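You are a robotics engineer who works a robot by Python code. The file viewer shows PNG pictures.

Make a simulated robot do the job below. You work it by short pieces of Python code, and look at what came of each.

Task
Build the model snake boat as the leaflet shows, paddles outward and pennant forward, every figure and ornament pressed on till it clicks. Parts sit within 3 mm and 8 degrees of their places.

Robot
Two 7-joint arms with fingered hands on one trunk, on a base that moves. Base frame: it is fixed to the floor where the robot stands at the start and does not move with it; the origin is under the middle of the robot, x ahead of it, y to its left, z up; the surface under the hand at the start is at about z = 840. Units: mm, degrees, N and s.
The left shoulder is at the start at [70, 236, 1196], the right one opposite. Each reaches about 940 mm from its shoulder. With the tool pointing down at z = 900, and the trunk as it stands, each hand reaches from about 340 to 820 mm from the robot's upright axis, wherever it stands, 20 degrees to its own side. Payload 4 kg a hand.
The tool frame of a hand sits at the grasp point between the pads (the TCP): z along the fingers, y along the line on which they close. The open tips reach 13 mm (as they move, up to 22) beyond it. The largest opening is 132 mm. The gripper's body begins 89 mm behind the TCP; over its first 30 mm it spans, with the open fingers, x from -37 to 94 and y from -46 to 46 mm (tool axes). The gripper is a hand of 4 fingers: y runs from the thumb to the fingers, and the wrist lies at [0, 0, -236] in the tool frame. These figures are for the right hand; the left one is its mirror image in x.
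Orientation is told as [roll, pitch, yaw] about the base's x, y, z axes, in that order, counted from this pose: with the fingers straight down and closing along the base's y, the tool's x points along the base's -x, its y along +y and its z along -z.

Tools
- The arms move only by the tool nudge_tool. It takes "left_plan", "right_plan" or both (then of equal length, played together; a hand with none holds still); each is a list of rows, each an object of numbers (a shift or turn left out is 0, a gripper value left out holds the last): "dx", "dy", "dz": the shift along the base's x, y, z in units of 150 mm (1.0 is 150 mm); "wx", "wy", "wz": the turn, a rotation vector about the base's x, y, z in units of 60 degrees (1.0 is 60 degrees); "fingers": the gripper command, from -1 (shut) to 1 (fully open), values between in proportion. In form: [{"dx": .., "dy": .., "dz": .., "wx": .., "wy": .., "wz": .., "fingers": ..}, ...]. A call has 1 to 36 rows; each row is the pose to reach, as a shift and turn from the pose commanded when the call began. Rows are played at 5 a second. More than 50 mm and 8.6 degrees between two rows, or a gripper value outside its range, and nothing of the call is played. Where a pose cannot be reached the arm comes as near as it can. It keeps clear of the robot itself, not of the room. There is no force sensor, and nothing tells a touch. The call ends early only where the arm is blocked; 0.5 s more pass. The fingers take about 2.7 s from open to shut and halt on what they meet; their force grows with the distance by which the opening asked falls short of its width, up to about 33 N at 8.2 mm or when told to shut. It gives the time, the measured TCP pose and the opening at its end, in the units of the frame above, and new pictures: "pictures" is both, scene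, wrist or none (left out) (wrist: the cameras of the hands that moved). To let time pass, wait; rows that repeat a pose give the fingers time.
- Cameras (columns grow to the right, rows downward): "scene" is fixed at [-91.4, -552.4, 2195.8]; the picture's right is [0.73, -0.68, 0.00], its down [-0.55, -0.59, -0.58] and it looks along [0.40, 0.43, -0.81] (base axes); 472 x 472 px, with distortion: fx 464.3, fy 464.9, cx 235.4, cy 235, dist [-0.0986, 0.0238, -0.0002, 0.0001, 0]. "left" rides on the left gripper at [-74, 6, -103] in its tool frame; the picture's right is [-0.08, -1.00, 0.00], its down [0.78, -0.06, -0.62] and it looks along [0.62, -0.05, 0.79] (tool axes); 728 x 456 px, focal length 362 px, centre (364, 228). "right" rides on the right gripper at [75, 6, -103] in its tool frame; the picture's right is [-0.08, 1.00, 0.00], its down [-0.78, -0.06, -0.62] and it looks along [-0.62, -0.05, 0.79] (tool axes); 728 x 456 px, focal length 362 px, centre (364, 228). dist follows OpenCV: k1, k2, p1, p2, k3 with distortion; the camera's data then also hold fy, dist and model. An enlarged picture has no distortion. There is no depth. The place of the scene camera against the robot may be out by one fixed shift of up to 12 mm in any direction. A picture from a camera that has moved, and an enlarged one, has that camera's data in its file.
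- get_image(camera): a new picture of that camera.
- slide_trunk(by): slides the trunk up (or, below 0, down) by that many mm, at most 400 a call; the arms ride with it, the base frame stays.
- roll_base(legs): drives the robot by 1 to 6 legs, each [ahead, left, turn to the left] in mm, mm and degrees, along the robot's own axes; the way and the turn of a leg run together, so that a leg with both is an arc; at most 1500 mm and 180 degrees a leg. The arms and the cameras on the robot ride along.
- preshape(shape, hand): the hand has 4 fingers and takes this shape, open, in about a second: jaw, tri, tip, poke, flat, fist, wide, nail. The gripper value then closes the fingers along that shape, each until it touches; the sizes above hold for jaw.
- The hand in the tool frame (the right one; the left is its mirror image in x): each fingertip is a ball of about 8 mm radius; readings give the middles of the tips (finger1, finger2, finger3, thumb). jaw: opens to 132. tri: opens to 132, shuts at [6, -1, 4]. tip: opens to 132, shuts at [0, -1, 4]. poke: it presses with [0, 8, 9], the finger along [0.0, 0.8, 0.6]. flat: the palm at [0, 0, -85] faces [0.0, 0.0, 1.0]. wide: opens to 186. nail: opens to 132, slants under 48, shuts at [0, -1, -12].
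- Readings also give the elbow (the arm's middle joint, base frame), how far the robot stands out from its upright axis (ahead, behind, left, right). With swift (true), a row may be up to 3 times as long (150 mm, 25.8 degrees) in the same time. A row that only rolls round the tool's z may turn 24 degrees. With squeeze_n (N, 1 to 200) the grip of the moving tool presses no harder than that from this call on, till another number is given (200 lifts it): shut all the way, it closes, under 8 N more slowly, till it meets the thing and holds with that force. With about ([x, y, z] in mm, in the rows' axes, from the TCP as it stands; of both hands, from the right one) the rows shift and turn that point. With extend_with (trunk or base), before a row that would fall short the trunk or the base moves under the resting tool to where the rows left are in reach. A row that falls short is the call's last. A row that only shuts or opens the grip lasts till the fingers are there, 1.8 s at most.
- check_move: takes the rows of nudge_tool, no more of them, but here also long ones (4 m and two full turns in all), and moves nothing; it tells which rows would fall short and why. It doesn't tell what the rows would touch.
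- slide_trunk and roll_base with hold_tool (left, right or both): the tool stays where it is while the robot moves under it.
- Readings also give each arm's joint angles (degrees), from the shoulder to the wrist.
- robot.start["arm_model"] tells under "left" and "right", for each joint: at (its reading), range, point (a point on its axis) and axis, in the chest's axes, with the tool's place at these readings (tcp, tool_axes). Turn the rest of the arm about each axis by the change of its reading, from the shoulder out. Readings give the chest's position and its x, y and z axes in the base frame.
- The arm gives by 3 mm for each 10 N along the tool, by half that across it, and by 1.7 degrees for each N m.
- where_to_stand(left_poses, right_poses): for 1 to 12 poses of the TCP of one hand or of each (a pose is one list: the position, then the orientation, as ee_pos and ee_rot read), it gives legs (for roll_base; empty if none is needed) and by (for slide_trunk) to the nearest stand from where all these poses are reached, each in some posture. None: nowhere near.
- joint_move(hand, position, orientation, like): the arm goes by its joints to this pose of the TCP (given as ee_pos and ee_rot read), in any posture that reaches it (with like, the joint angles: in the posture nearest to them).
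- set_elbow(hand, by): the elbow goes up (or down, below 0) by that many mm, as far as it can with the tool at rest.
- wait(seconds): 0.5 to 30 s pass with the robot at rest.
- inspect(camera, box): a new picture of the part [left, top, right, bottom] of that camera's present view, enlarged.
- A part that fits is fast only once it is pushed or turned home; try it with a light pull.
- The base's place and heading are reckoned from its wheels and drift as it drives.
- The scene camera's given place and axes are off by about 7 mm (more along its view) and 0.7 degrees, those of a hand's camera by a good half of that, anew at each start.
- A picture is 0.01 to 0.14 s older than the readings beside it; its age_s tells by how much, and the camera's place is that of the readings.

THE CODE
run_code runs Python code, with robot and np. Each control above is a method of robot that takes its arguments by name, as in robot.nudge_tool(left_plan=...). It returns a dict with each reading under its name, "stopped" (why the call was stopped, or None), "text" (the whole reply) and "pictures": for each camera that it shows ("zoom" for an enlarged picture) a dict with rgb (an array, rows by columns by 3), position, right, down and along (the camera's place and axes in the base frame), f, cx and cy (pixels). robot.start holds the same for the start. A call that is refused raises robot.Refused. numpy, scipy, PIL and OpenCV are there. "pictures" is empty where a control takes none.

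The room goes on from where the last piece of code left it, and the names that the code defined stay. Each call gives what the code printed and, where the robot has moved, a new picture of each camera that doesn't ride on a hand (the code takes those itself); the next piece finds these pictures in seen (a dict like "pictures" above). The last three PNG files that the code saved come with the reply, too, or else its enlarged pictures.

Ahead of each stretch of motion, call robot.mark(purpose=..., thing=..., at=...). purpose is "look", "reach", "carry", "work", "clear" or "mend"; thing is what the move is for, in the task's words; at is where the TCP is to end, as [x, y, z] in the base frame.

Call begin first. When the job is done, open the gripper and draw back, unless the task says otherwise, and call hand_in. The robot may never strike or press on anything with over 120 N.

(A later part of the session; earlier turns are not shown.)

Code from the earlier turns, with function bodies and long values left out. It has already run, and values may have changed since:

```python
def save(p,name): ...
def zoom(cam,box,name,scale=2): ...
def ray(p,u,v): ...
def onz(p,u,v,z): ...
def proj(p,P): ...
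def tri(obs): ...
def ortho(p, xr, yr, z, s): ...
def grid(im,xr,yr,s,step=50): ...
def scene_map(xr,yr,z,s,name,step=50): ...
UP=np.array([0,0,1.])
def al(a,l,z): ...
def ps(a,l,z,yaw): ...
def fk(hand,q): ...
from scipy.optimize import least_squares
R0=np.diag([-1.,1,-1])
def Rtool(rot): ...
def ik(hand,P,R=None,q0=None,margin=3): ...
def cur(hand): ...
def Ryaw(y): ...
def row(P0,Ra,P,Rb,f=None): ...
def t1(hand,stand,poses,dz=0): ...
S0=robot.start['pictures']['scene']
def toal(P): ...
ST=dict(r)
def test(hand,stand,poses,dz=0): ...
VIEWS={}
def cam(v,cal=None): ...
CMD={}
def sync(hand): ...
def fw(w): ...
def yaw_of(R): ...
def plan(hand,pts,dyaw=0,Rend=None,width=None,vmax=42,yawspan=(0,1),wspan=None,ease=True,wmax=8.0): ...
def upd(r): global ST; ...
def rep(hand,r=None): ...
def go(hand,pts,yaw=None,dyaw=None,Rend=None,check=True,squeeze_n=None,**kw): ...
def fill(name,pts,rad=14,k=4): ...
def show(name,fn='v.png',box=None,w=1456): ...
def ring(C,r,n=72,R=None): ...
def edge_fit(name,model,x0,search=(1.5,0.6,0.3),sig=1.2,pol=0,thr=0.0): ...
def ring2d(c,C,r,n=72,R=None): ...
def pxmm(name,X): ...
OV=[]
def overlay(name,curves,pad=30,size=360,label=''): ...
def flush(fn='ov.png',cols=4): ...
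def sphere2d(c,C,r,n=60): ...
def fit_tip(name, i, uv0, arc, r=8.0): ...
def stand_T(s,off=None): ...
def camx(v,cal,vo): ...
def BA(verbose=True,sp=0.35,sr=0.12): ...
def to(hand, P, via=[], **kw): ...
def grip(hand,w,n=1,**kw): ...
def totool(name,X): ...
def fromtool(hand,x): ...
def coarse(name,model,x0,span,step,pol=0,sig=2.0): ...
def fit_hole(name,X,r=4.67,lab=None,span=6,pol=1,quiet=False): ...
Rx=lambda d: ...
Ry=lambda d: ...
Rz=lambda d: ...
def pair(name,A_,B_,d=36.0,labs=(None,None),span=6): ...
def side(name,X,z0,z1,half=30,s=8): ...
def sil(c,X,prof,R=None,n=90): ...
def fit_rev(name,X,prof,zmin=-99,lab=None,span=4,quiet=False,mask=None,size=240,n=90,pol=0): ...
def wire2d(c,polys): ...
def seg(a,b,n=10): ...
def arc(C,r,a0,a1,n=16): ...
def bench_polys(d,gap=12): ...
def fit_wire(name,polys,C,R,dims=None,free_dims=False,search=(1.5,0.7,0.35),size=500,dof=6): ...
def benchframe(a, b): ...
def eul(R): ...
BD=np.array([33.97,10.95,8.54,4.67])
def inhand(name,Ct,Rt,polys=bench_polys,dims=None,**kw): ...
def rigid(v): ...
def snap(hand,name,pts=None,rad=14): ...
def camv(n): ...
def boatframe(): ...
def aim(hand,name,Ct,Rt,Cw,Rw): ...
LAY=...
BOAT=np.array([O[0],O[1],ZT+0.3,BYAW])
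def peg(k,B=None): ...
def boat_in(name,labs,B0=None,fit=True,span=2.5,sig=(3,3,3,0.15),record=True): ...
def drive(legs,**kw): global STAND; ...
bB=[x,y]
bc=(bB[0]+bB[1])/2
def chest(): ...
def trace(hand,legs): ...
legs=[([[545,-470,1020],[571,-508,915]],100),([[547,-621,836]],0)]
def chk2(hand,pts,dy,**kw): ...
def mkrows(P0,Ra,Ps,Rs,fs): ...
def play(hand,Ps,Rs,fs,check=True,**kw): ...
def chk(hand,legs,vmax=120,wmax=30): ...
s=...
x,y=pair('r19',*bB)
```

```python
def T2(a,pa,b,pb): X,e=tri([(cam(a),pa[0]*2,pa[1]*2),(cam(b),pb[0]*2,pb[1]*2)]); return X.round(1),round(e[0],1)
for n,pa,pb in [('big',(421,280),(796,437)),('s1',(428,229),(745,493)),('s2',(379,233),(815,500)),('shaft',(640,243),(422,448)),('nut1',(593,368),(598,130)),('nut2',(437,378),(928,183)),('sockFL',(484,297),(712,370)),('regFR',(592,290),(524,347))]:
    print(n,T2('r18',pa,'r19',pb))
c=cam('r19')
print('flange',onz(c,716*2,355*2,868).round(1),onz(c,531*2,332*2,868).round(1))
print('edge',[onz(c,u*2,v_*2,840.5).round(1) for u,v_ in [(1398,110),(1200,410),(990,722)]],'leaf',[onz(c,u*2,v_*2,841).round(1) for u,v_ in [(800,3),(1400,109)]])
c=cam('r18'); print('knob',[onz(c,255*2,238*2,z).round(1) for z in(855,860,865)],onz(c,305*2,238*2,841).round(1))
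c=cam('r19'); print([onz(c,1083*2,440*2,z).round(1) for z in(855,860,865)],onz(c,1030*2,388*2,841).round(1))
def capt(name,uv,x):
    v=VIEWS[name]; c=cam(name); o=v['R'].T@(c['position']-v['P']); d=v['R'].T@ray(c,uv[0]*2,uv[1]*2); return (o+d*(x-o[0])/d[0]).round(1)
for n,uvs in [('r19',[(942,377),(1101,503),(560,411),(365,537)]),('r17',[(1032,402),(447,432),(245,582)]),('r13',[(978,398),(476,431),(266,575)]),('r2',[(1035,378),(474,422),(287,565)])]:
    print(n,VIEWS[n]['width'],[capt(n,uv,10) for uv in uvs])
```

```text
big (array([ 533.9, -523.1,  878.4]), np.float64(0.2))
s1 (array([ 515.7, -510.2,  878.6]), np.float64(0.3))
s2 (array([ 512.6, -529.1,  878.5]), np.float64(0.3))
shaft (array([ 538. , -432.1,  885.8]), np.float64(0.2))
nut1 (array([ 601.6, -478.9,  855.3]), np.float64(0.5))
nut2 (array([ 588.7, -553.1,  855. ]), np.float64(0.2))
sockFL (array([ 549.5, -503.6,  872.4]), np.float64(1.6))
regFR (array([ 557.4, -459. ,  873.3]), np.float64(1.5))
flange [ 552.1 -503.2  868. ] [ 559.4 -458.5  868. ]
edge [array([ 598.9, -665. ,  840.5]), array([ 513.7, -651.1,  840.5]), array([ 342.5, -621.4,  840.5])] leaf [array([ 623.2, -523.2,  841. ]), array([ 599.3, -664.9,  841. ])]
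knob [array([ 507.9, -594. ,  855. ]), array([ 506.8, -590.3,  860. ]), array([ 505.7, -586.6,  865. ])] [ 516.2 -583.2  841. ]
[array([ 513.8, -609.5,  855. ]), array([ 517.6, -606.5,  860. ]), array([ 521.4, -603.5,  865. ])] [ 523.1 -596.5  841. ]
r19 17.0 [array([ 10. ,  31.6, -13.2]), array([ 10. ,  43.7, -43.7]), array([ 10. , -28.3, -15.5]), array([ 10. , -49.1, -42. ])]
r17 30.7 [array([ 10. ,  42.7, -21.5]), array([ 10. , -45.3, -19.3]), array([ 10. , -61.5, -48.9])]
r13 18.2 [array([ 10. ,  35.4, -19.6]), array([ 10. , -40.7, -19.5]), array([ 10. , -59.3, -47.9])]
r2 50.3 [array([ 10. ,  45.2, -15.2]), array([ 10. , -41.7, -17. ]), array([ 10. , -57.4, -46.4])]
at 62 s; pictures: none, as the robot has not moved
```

```python
def tov(hand,name,P,via=[],**kw):
    v=VIEWS[name]; off=v['cmd'][0]-v['P']
    return go(hand,[np.array(q,float)+off for q in via]+[np.array(P,float)+off],**kw)
bB=[x,y]; bc=(x+y)/2; R=CMD['right'][1]
Pt=np.r_[bc[:2],861.3]+R@[0,0.6,0]
tov('right','r19',Pt,via=[Pt+[0,0,15]],vmax=14,yaw=183.3)
print(ST['right_fingertips'])
snap('right','r20',[bc+[0,18,0],bc-[0,18,0]],rad=16); show('r20',box=[180,80,560,300],w=1300)
```

```text
right t 63.2 pos [ 575.9 -509.   863.8] rot [0.1, 0.0, -176.6] w 17.3 meas-cmd [ 0.2 -1.8  2.8] q [112.0, 44.1, -125.3, 103.8, -67.4, 10.5, -135.2]  
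[[22.9, 102.0, -12.0], [0.5, 16.5, 5.2], [-22.5, 101.5, -12.0], [0.1, -17.7, 2.5]]
at 63 s; pictures: scene, v.png
```

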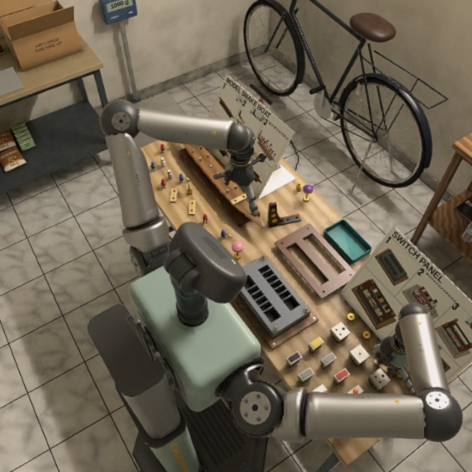

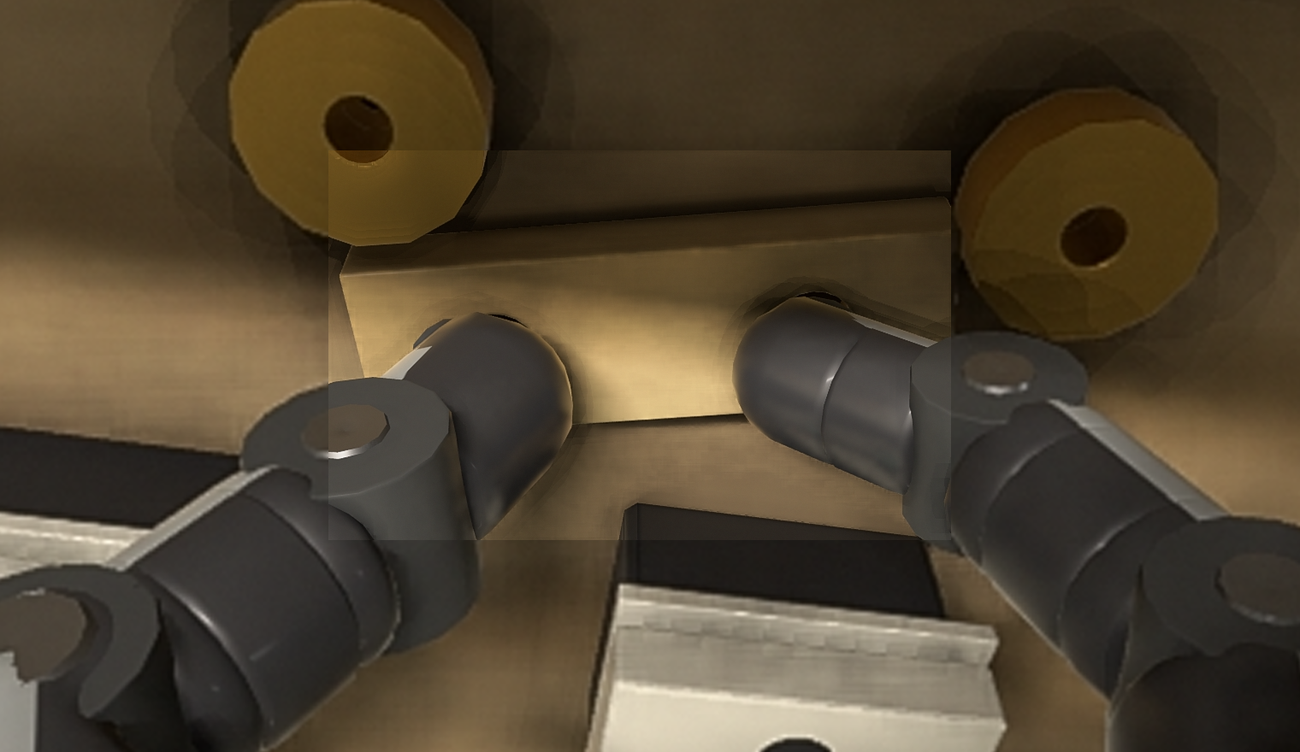

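```python
robot.mark(purpose='work',thing='fourth bench (slide it free)',at=[546,-620,863])
A2=np.array([0.9863,-0.165,0]);L2=np.array([0.165,0.9863,0])
P,R=CMD['right']; ZD=P[2]+1.6; P00=np.r_[P[:2],ZD]
go('right',[P00,P00-7.2*A2],dyaw=-12.8,yawspan=(0.15,1),vmax=2.5,wmax=3.5)
snap('right','r21',[fromtool('right',[0,s,12]) for s in(-20,20)],rad=16); show('r21',box=[180,80,560,300],w=1300)
```

```text
right t 64.9 pos [ 568.2 -507.9  863.1] rot [-0.3, 0.0, 170.3] w 15.8 meas-cmd [-0.4 -1.9  0.5] q [111.1, 45.7, -123.4, 105.3, -68.7, 9.5, -121.9]
at 65 s; pictures: scene, v.png
```

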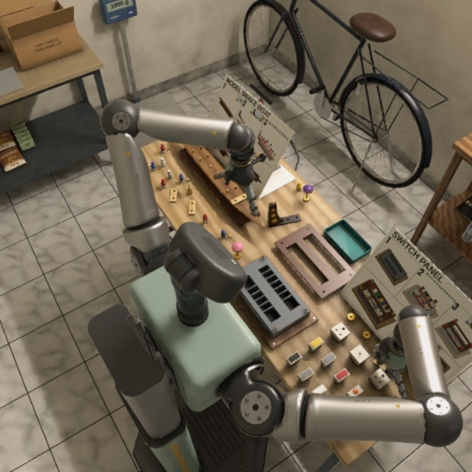

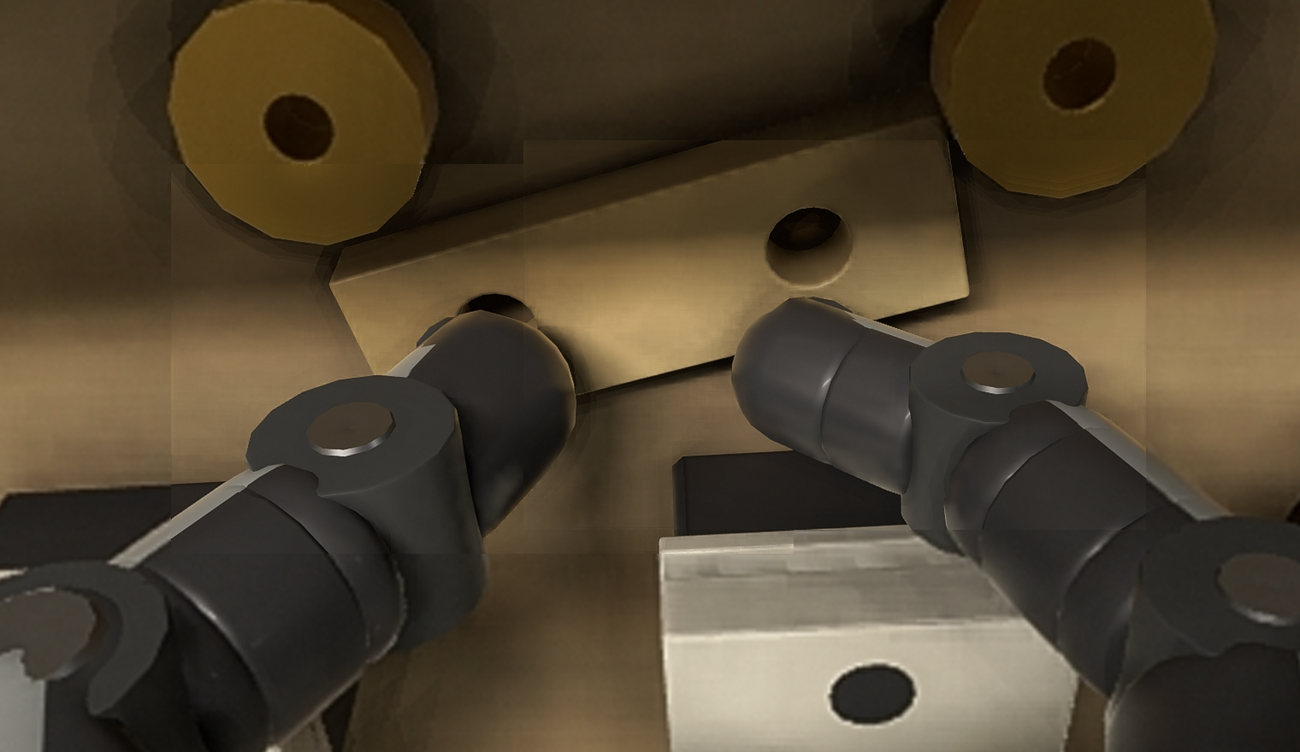

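```python
def polysB(d):
    hl,hw,t,r=d
    return [seg([hl,-hw+1.5,0],[hl,hw-1.5,0]),seg([-hl,1,0],[-hl,hw-1.5,0]),seg([-hl+2,hw,0],[hl-2,hw,0],20),seg([-hl+12,hw,-t],[hl-3,hw,-t],20),arc([18,0,0],r,0,345,24),seg([-4,-hw,0],[8,-hw,0]),seg([28,-hw,0],[33,-hw,0],5)]
C,Rw=benchframe(bB[1],bB[0]); C,Rw,q=fit_wire('r21',polysB,C,Rw,BD,dof=4,search=(2.5,1.2,0.5)); flush()
def AL(P): return np.array([P@A2,P@L2,P[2]]).round(1)
def P_(a,l,z): return a*A2+l*L2+z*UP
print(C,eul(Rw),AL(C),[AL(C+Rw@[sx*34,sy*11,0]) for sx in(1,-1) for sy in(1,-1)])
c=cam('r21'); k=380/1300*4
for u,v_ in [(298,127),(1079,75)]: print(AL(onz(c,720+u*k,320+v_*k,855.2)))
print(AL(onz(c,720+662*k,320+538*k,869)),AL(onz(c,720+680*k,320+457*k,841.3)))
print(AL(VIEWS['r21']['P']))
```

```text
[ 574.76030161 -508.32236395  849.26073682] [  0.     0.   -87.54] [ 650.8 -406.5  849.3] [array([ 668.6, -437.5,  849.3]), array([ 647. , -442.1,  849.3]), array([ 654.5, -371. ,  849.3]), array([ 633. , -375.5,  849.3])]
[ 674.2 -374.   855.2]
[ 673.2 -448.7  855.2]
[ 631.2 -406.3  869. ] [ 621.9 -408.4  841.3]
[ 644.2 -406.4  862.9]
at 65 s; pictures: ov.png
```

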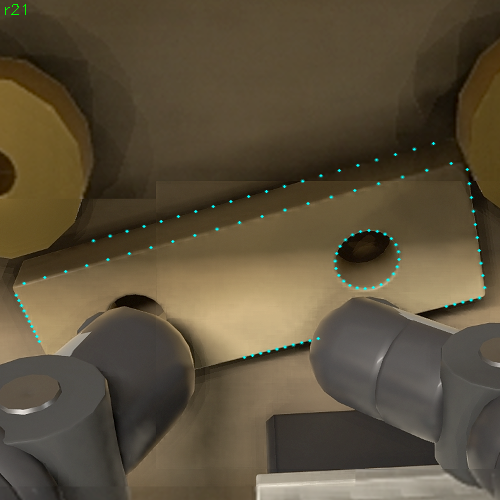

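```python
robot.mark(purpose='mend',thing='fourth bench',at=[float(v) for v in P_(648.9,-406.9,855.3)])
v=VIEWS['r21']; off=v['cmd'][0]-v['P']; off[2]=0
P,R=CMD['right']; Pt=P_(648.7,-406.9,855.3)+off; Rn=Ryaw(173.7)
Ps=[P+[0,0,5],P+[0,0,8]]+[Pt*t+P*(1-t)+[0,0,0] for t in(.3,.6,.9,1,1,1)]
for i in range(2,8): Ps[i][2]=871
Ps+=[np.r_[Pt[:2],z] for z in(868,864,860,857,855.3)]
Rs=[R,R]+[Rz(3.2*t)@R for t in(.3,.6,.9)]+[Rn]*8
play('right',Ps,Rs,[None]+[fw(75)]*12); print(ST['right_fingertips'])
snap('right','r22',[fromtool('right',[0,s,8]) for s in(-40,0,40)],rad=18); show('r22',box=[150,60,600,300],w=1400)
```

```text
right t 67.7 pos [ 572.2 -509.6  855. ] rot [-0.2, -0.1, 173.7] w 75.4 meas-cmd [-0.8 -2.4 -0.3] q [110.1, 45.0, -123.8, 104.0, -68.0, 9.1, -125.8]  
[[22.9, 102.0, -12.0], [-0.3, 45.0, 4.4], [-22.5, 101.5, -12.0], [-0.2, -47.2, 3.6]]
at 68 s; pictures: scene, v.png
```

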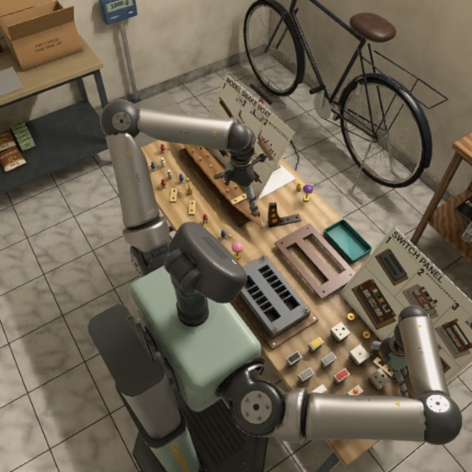

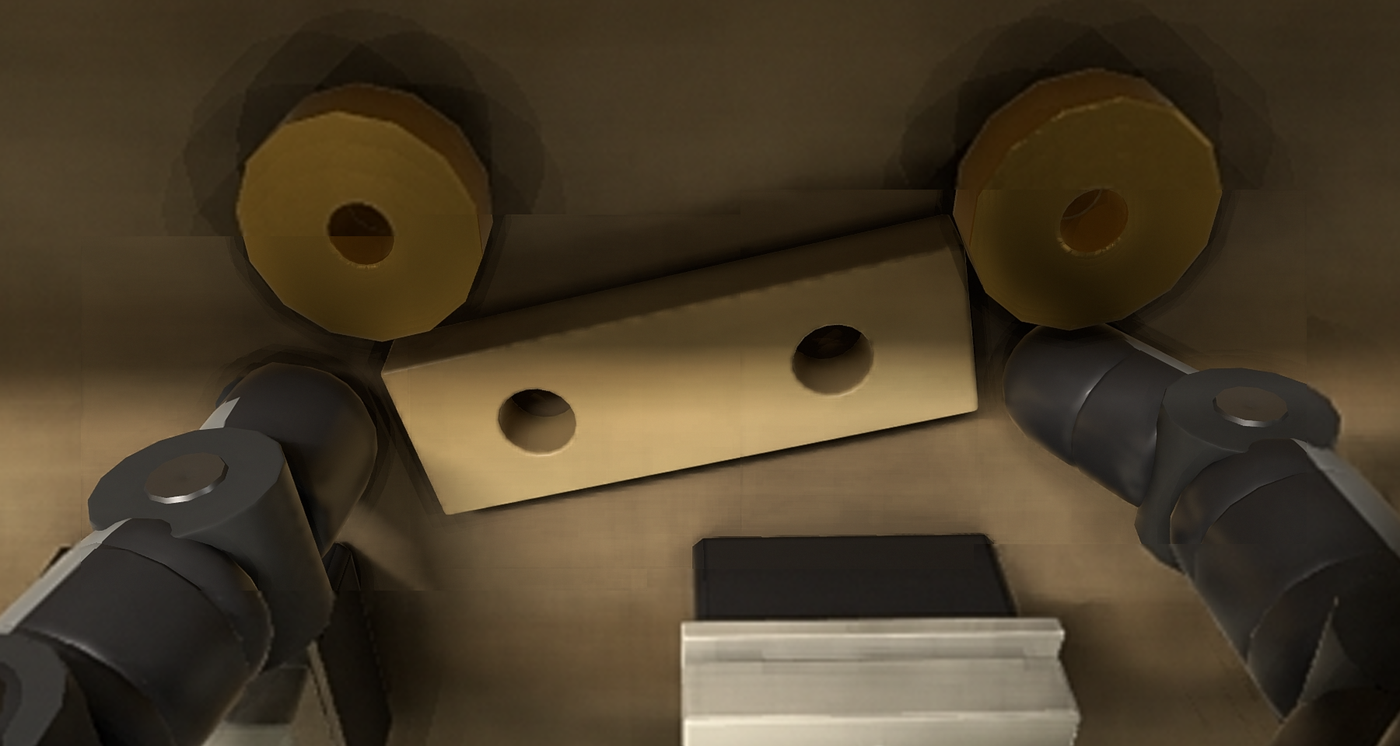

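```python
P,R=CMD['right']
play('right',[P+[0,0,-0.8]]*3,[R]*3,[fw(66)]*3,check=False); print(ST['right_fingertips'])
snap('right','r23',[fromtool('right',[0,s,8]) for s in(-25,25)],rad=22); show('r23',box=[150,60,600,300],w=1400)
x,y=pair('r23',*bB); print(totool('r23',x).round(1),totool('r23',y).round(1),AL(x),AL(y)); OV.clear()
```

```text
right t 69.2 pos [ 573.4 -509.9  854.3] rot [-0.2, -0.1, 173.7] w 65.0 meas-cmd [ 0.4 -2.7 -0.2] q [110.0, 45.0, -123.8, 103.9, -67.9, 9.1, -125.8]  
[[22.8, 92.0, -3.5], [0.0, 39.7, 4.8], [-23.3, 91.6, -3.7], [0.3, -43.0, 3.9]]
[  0.1 -19.7   4.5] [ 4.8 16.   4.4] [ 648.  -388.1  849.9] [ 654.7 -423.4  849.9]
at 69 s; pictures: scene, v.png
```

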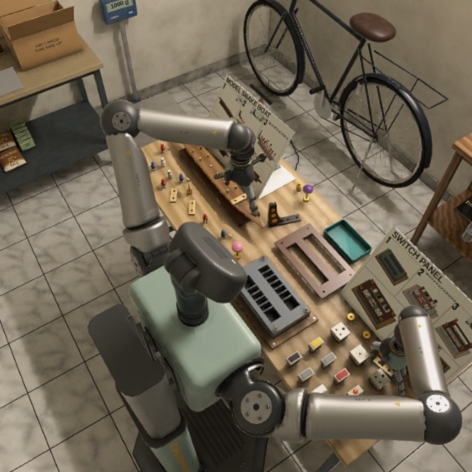

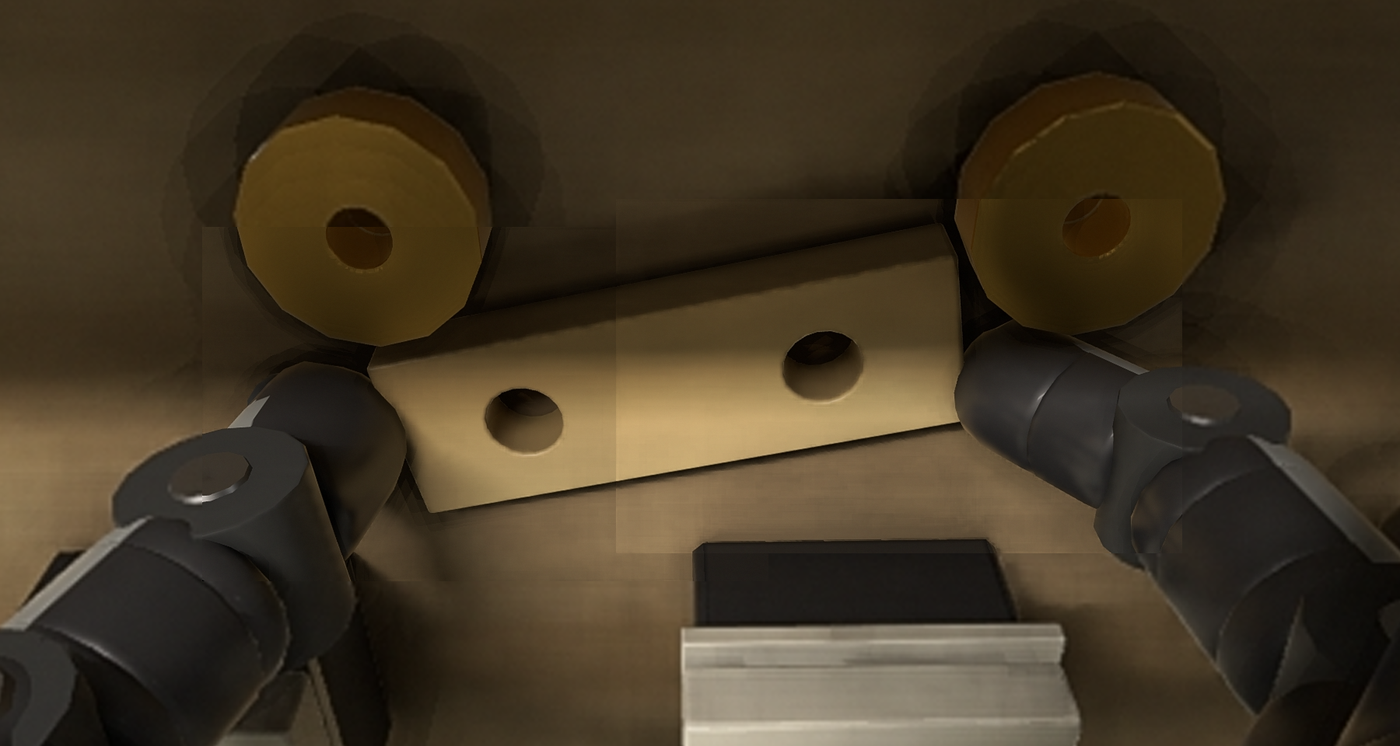

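```python
robot.mark(purpose='carry',thing='fourth bench',at=[573,-510,900])
def polysL(d):
    hl,hw,t,r=d   # x along the bench, +y side faces the camera
    return [seg([-hl+6,hw,0],[hl-3,hw,0],20),seg([-hl+16,hw,-t],[hl-3,hw,-t],16),seg([-hl+3,-hw,0],[hl-4,-hw,0],20),arc([18,0,0],r,0,345,24),arc([-18,0,0],r,0,345,24),arc([18,0,-t],r,235,305,6),arc([-18,0,-t],r,235,305,6),seg([hl,4,0],[hl,hw-1,0],5),seg([-hl,-hw+1,0],[-hl,-6,0],4)]
v=VIEWS['r23']; C,Rw=benchframe(y,x); Ct,Rt=inhand('r23',v['R'].T@(C-v['P']),v['R'].T@Rw,polysL)
P,R=CMD['right']
play('right',[P+[0,0,z] for z in(1.5,3,4.5,6,6,6)],[R]*6,[None]*6); print(ST['right_fingertips'])
snap('right','r24',[fromtool('right',[0,s,8]) for s in(-25,25)],rad=22); show('r24',box=[150,60,600,300],w=1400)
Ct,Rt=inhand('r24',Ct,Rt,polysL); flush()
```

```text
r23 in hand [ 2.51 -1.83  4.35] world [ 575.58 -507.67  850.04] [  0.53  -0.26 -88.64] q 0.33
right t 70.6 pos [ 571.6 -508.5  859.4] rot [-0.2, -0.1, 173.7] w 65.8 meas-cmd [-1.4 -1.3 -1.1] q [110.6, 45.2, -123.5, 104.2, -68.5, 9.5, -125.8]  
[[22.8, 99.7, -9.9], [0.0, 39.7, 4.8], [-22.7, 100.1, -10.1], [-0.1, -44.1, 3.9]]
r24 in hand [ 2.49 -1.79  4.76] world [ 574.25 -507.12  854.54] [ -0.17  -0.12 -88.62] q 0.24
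at 71 s; pictures: scene, v.png, ov.png
```

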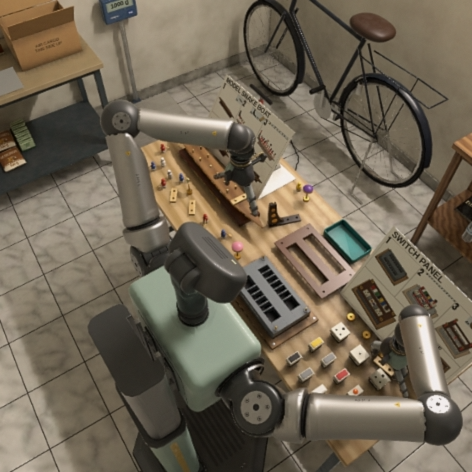

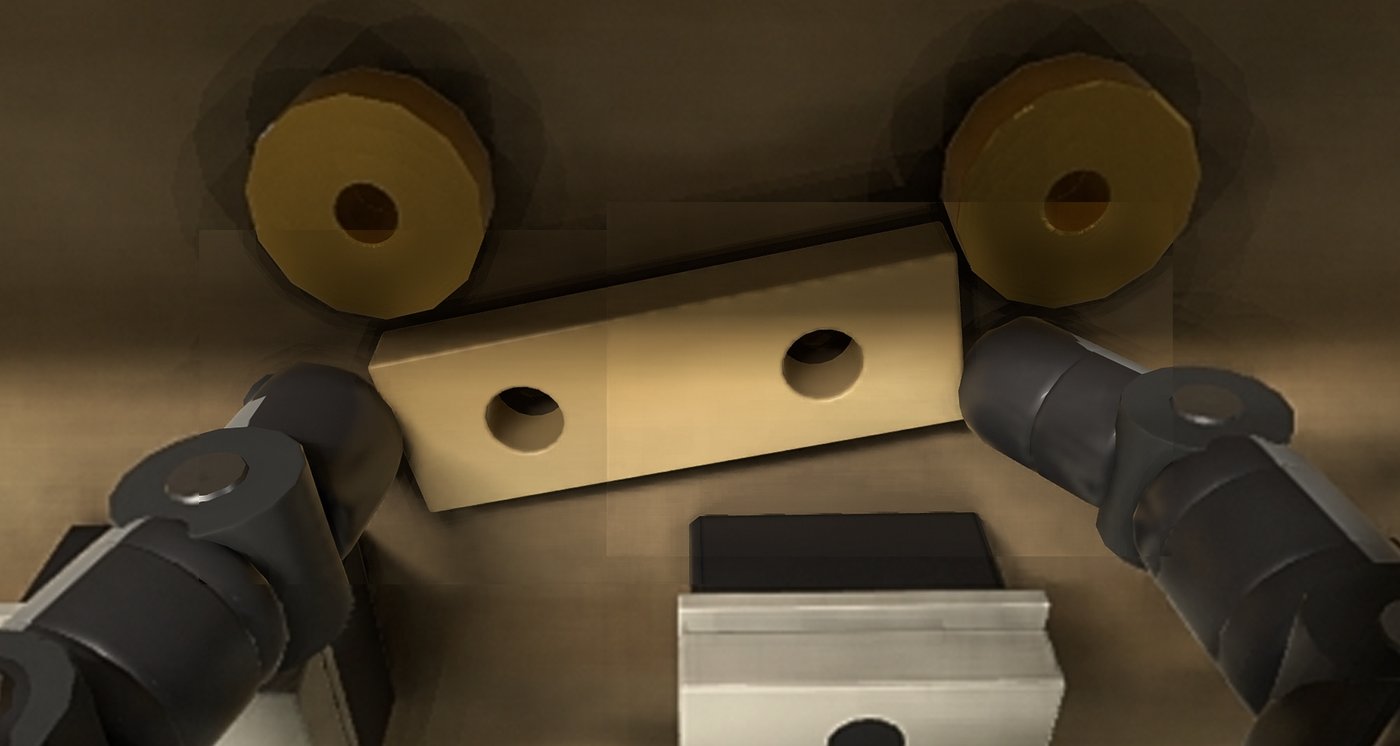

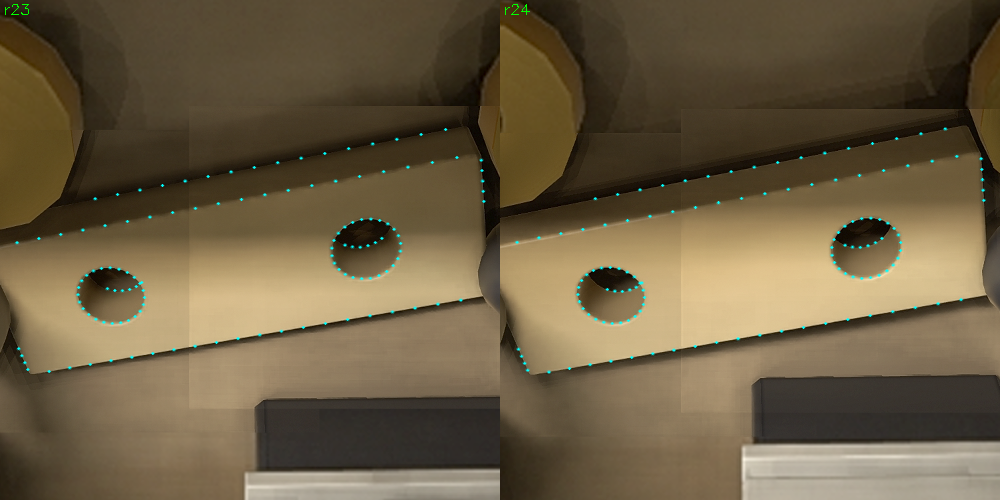

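```python
P,R=CMD['right']
play('right',[P+[0,0,z] for z in(0,0,0,0,1,2,3,4)],[R]*8,[-1]*8,squeeze_n=4); print(ST['right_fingertips'])
snap('right','r25',[fromtool('right',[0,s,8]) for s in(-25,25)],rad=22); show('r25',box=[150,60,600,300],w=1400)
Ct,Rt=inhand('r25',Ct,Rt,polysL); OV.clear()
```

```text
right t 72.6 pos [ 573.7 -509.7  864.2] rot [-0.2, -0.1, 173.7] w 49.3 meas-cmd [ 0.7 -2.5 -0.3] q [111.0, 45.3, -123.3, 104.3, -68.9, 9.8, -125.8]  
[[23.2, 86.8, -1.2], [-0.6, 30.1, 4.6], [-22.8, 87.3, -1.6], [-0.7, -35.5, 2.1]]
r25 in hand [ 3.1  -2.16  3.87] world [ 576.11 -507.99  860.24] [ -0.79   0.47 -91.35] q 0.70
at 73 s; pictures: scene, v.png
```

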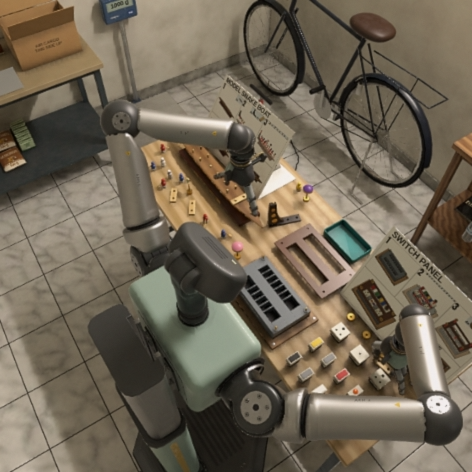

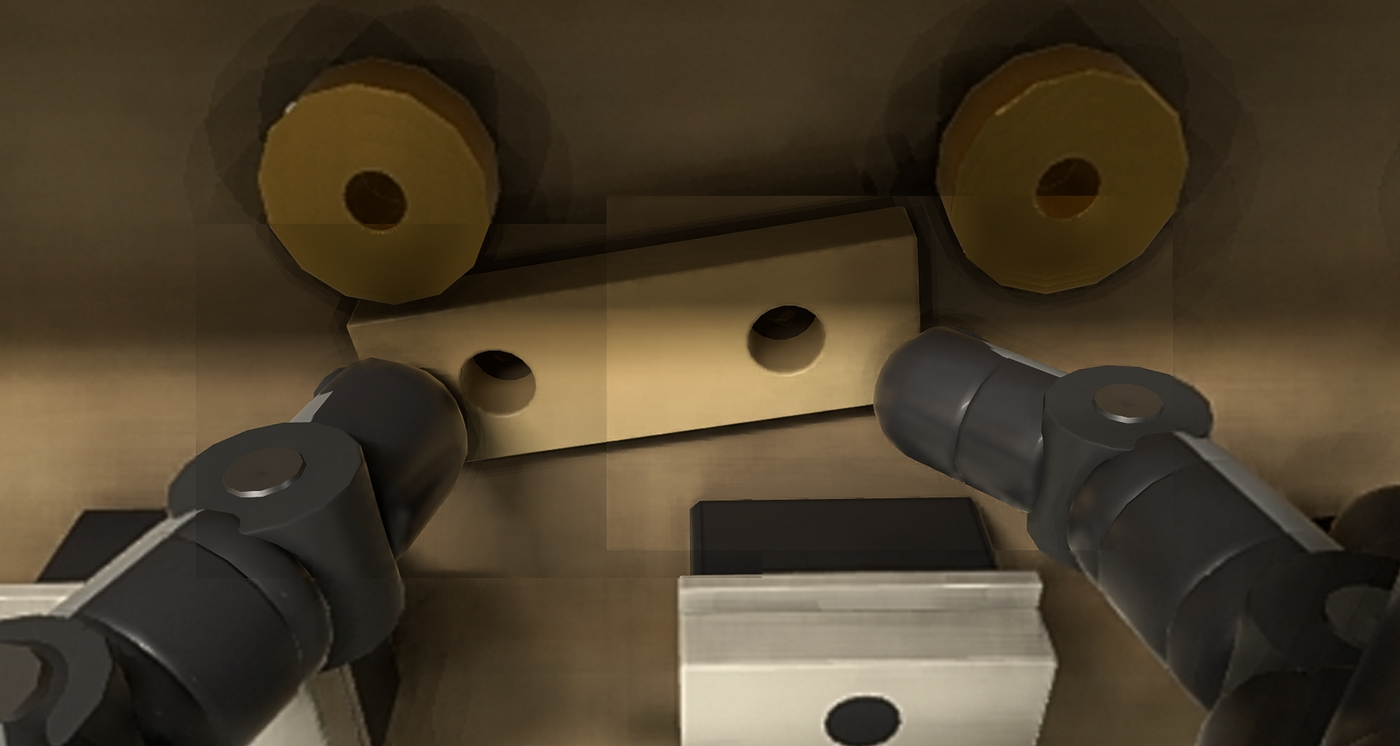

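```python
c=cam('r25'); k=450/1400*4
x,y=pair('r25',onz(c,600+498*k,240+382*k,849.8),onz(c,600+786*k,240+340*k,849.8)); OV.clear(); bB=[x,y]
C,Rw=benchframe(y,x); print(C,eul(Rw),AL(C),[AL(C+Rw@[sx*34,sy*11,0]) for sx in(1,-1) for sy in(1,-1)])
for u,v_ in [(375,200),(1068,187)]: print(AL(onz(c,600+u*k,240+v_*k,C[2]+5.3)))
print(AL(onz(c,600+680*k,240+577*k,C[2]+21)),VIEWS['r25']['P'],VIEWS['r25']['cmd'][0])
```

```text
[ 576.57135524 -504.59150688  852.72215802] [  0.     0.   -91.13] [ 651.9 -402.5  852.7] [array([ 667.8, -434.6,  852.7]), array([ 646. , -437.8,  852.7]), array([ 657.9, -367.3,  852.7]), array([ 636.1, -370.5,  852.7])]
[ 675.3 -375.3  858. ]
[ 675.  -448.8  858. ]
[ 635.2 -407.   873.7] [ 572.79279889 -509.80011675  864.11356094] [ 572.99932199 -507.17948064  864.5       ]
at 73 s; pictures: none, as the robot has not moved
```

```python
C2,R2,q=fit_wire('r25',polysL,C,Rw,BD,search=(2.5,1.5,0.7,0.35),size=900); print(C2,eul(R2),q,AL(C2),[AL(C2+R2@[sx*34,sy*11,0]) for sx in(1,-1) for sy in(1,-1)]); flush()
p=robot.get_image(camera='right')['pictures']['right']; save(p,'r.png')
```

```text
[ 576.57420576 -504.60082608  852.73046761] [ 4.900e-01  1.000e-02 -9.118e+01] 0.3550388770492463 [ 651.9 -402.6  852.7] [array([ 667.7, -434.6,  852.8]), array([ 646. , -437.8,  852.6]), array([ 657.9, -367.3,  852.8]), array([ 636.1, -370.5,  852.6])]
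at 73 s; pictures: ov.png, r.png
```

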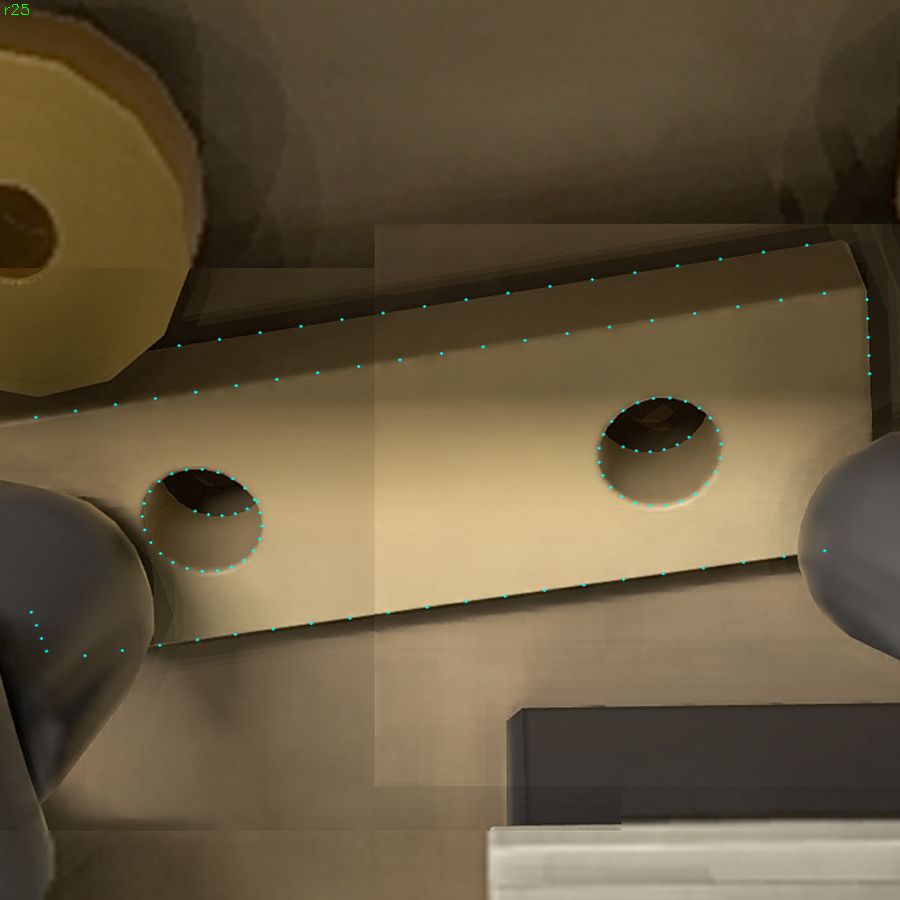

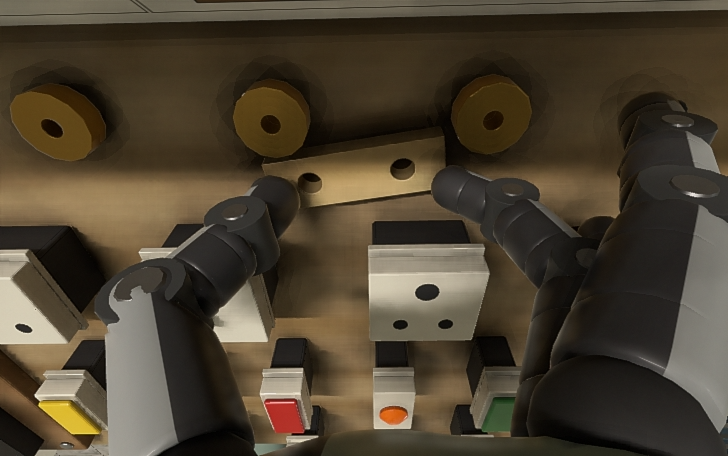

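```python
v=VIEWS['r25']; Ct,Rt=v['R'].T@(C2-v['P']),v['R'].T@R2; print(Ct)
def polysL(d):
    hl,hw,t,r=d
    return [seg([-hl+6,hw,0],[hl-3,hw,0],20),seg([-hl+16,hw,-t],[hl-3,hw,-t],16),seg([-hl+10,-hw,0],[hl-6,-hw,0],20),arc([18,0,0],r,0,345,24),arc([-18,0,0],r,-130,130,18),arc([18,0,-t],r,235,305,6),arc([-18,0,-t],r,235,305,6),seg([hl,4,0],[hl,hw-1,0],5)]
P,R=CMD['right']
play('right',[P+[0,0,z] for z in np.linspace(0.5,5,10)],[R]*10,[None]*10); print(ST['right_fingertips'])
snap('right','r26',[fromtool('right',[0,s,12]) for s in(-25,25)],rad=22); show('r26',box=[150,60,600,300],w=1400)
Ct,Rt=inhand('r26',Ct,Rt,polysL); flush()
```

```text
[ 3.20281892 -5.55217947 11.39393388]
right t 74.8 pos [ 573.6 -509.3  870.3] rot [-0.2, -0.1, 173.7] w 49.3 meas-cmd [ 0.6 -2.1  0.8] q [111.6, 45.3, -123.1, 104.4, -69.5, 10.3, -125.8]  
[[23.2, 86.8, -1.2], [-0.6, 30.1, 4.6], [-22.7, 86.3, -1.5], [-0.7, -35.5, 2.1]]
r26 in hand [ 3.18 -5.55 11.45] world [ 576.39 -503.92  858.76] [ 3.600e-01 -3.000e-02 -9.117e+01] q 0.25
at 75 s; pictures: scene, v.png, ov.png
```

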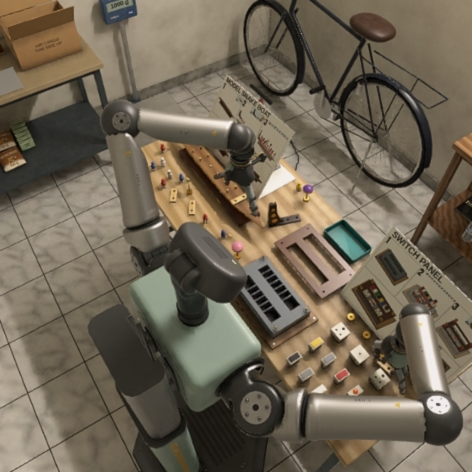

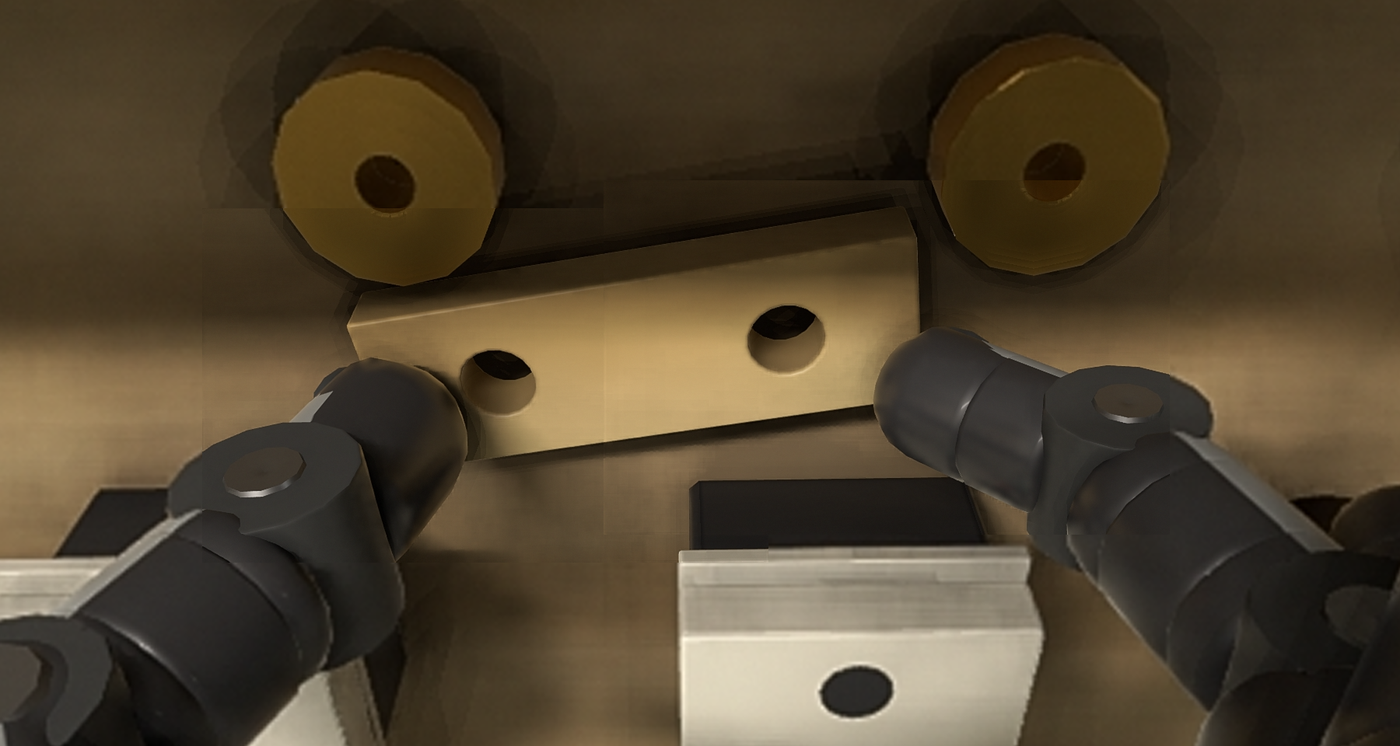

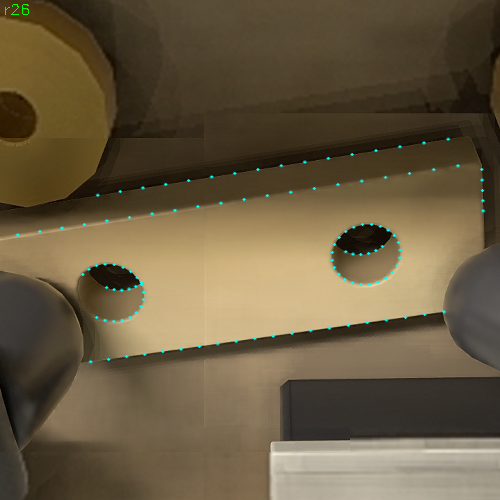

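```python
print([toal(onz(S0,u,v_,z)) for u,v_,z in [(103,63,800),(0,100,800),(100,135,0),(45,165,0)]])
P,R=CMD['right']
robot.mark(purpose='carry',thing='fourth bench',at=[685,280,925])
go('right',[P+[0,0,35],P+[-2,3,90],P_(640,-400,1025)],dyaw=-98.7,yawspan=(0.3,1),vmax=22,wmax=6.5)
snap('right','r27',[fromtool('right',[0,s,12]) for s in(-25,25)],rad=22)
Ct,Rt=inhand('r27',Ct,Rt,polysL); OV.clear()
```

```text
[array([ 599.4, 1575. ,  800. ]), array([  54.4, 1592.3,  800. ]), array([ 572. , 1999.9,    0. ]), array([ 143.7, 1941.7,    0. ])]
right t 80.1 pos [ 565.5 -501.6 1024.7] rot [0.4, -0.1, 75.2] w 49.3 meas-cmd [ 0.3 -1.5 -0.3] q [135.3, 41.6, -128.8, 106.5, -75.3, 29.5, -26.6]  
r27 in hand [ 3.28 -5.62 11.57] world [ 569.45 -506.41 1012.48] [  0.22  -0.43 169.81] q 0.33
at 80 s; pictures: scene, 469_zoom.png, 470_zoom.png
```

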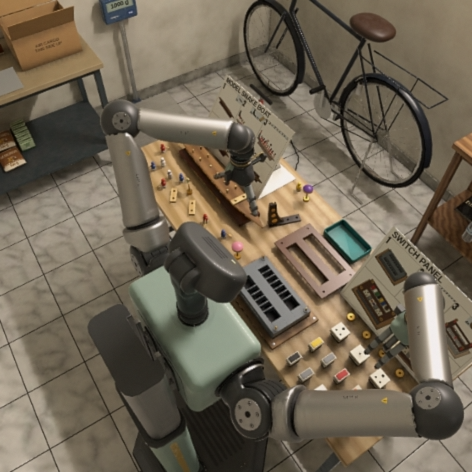

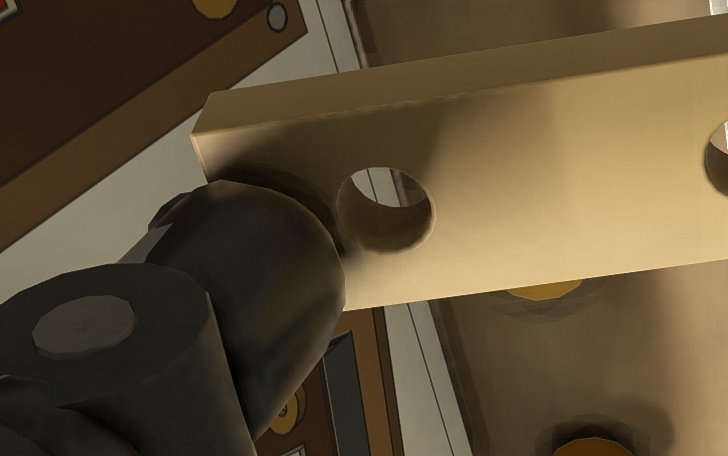

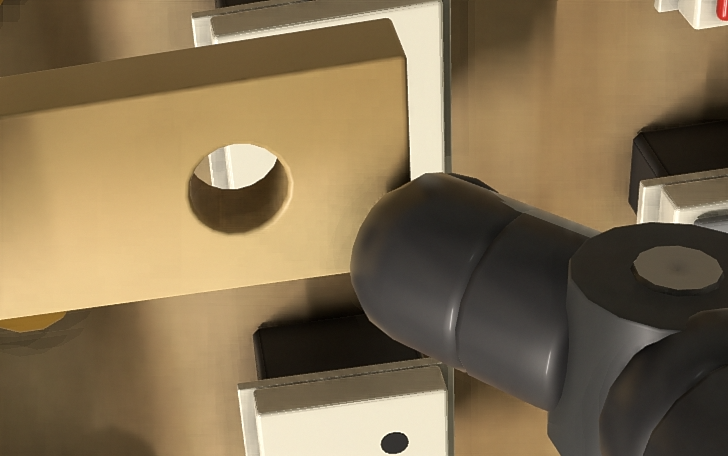

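```python
drive([[-12,781,0]]); sync('right'); sync('left')
snap('right','r28',[peg(k) for k in LAY]+[fromtool('right',[0,s,12]) for s in(-25,25)],rad=16); show('r28')
Ct,Rt=inhand('r28',Ct,Rt,polysL); OV.clear()
```

```text
base [203.5 607.8  -8.5] [105.9 632.2   0. ] None
right t 84.1 pos [ 670.5  264.3 1026.3] rot [0.3, 0.0, 75.2] w 49.3 meas-cmd [-0.  -5.   1.3] q [135.2, 41.7, -128.7, 106.5, -75.3, 29.3, -26.4]  
left t 84.1 pos [ 668.9  887.2 1102.6] rot [-0.2, 0.2, -8.5] w 131.8 meas-cmd [ 0.6 -4.9  1.2] q [-6.5, 141.8, 17.4, 121.1, -61.3, 45.0, -125.3]  
r28 in hand [ 3.14 -5.75 12.  ] world [ 674.11  259.87 1013.31] [ -0.63  -1.16 170.38] q 0.29
at 84 s; pictures: scene, v.png
```

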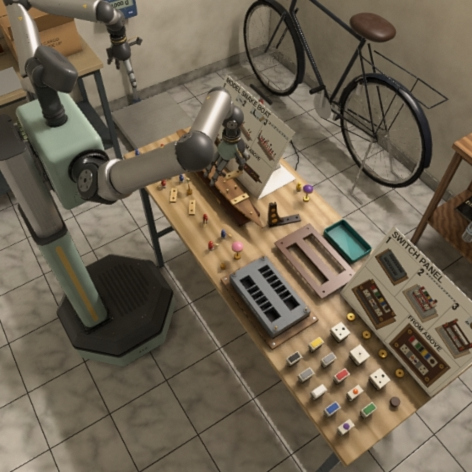

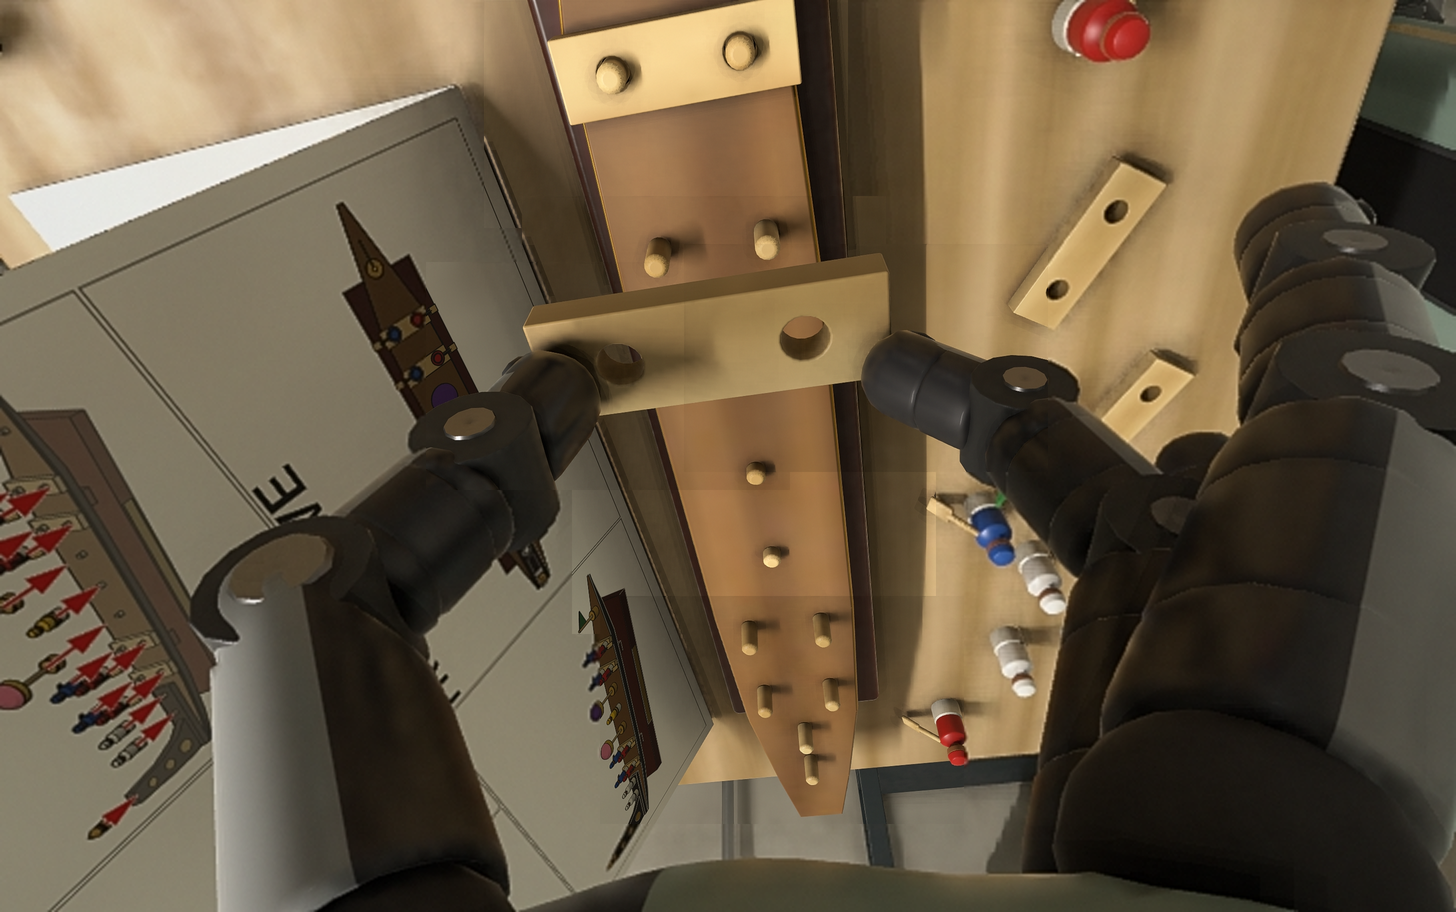

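```python
def boat_guess(name,picks,B0):
    c=cam(name); f=lambda B:np.r_[np.concatenate([proj(c,peg(k,B))-np.array(uv)*2 for k,uv in picks.items()])/3,(B-B0)/[20,20,2,2]]
    return least_squares(f,B0).x
B=boat_guess('r28',{'b4f':(610,76),'b4n':(739,51),'b3f':(656,265),'b3n':(766,246),'b2f':(749,648),'b2n':(822,640)},BOAT); print(B)
B=boat_in('r28',['b4n','b4f','b3n','b3f','sin','pin','b2n','b2f','b1n','b1f','s2','s1'],B,span=1.5,sig=(5,5,5,2)); flush(cols=6)
BOAT=B
Pn,Rn=aim('right','r28',Ct,Rt,peg((0,-100,9+5),B),Rz(B[3]+180)); print(Pn,eul(Rn@R0.T))
```

```text
[700.08039477 378.15582791 913.84841633  -9.79831249]
r28 boat [699.98 378.81 914.87  -9.73] d [-0.1   0.65  1.02  0.07] res [-1.2 -1.5  2.6  5.8 -0.8 -2.4  0.2 -2.6 -0.3 -2.5 -0.4 -2.8 -0.7 -2.9
 -0.3 -2.5 -0.5 -2.3  0.3  9.4 -0.4 -2.1  0.7  8.5]
[679.26061122 284.84921635 941.70804967] [-0.91  0.52 75.1 ]
at 84 s; pictures: ov.png
```

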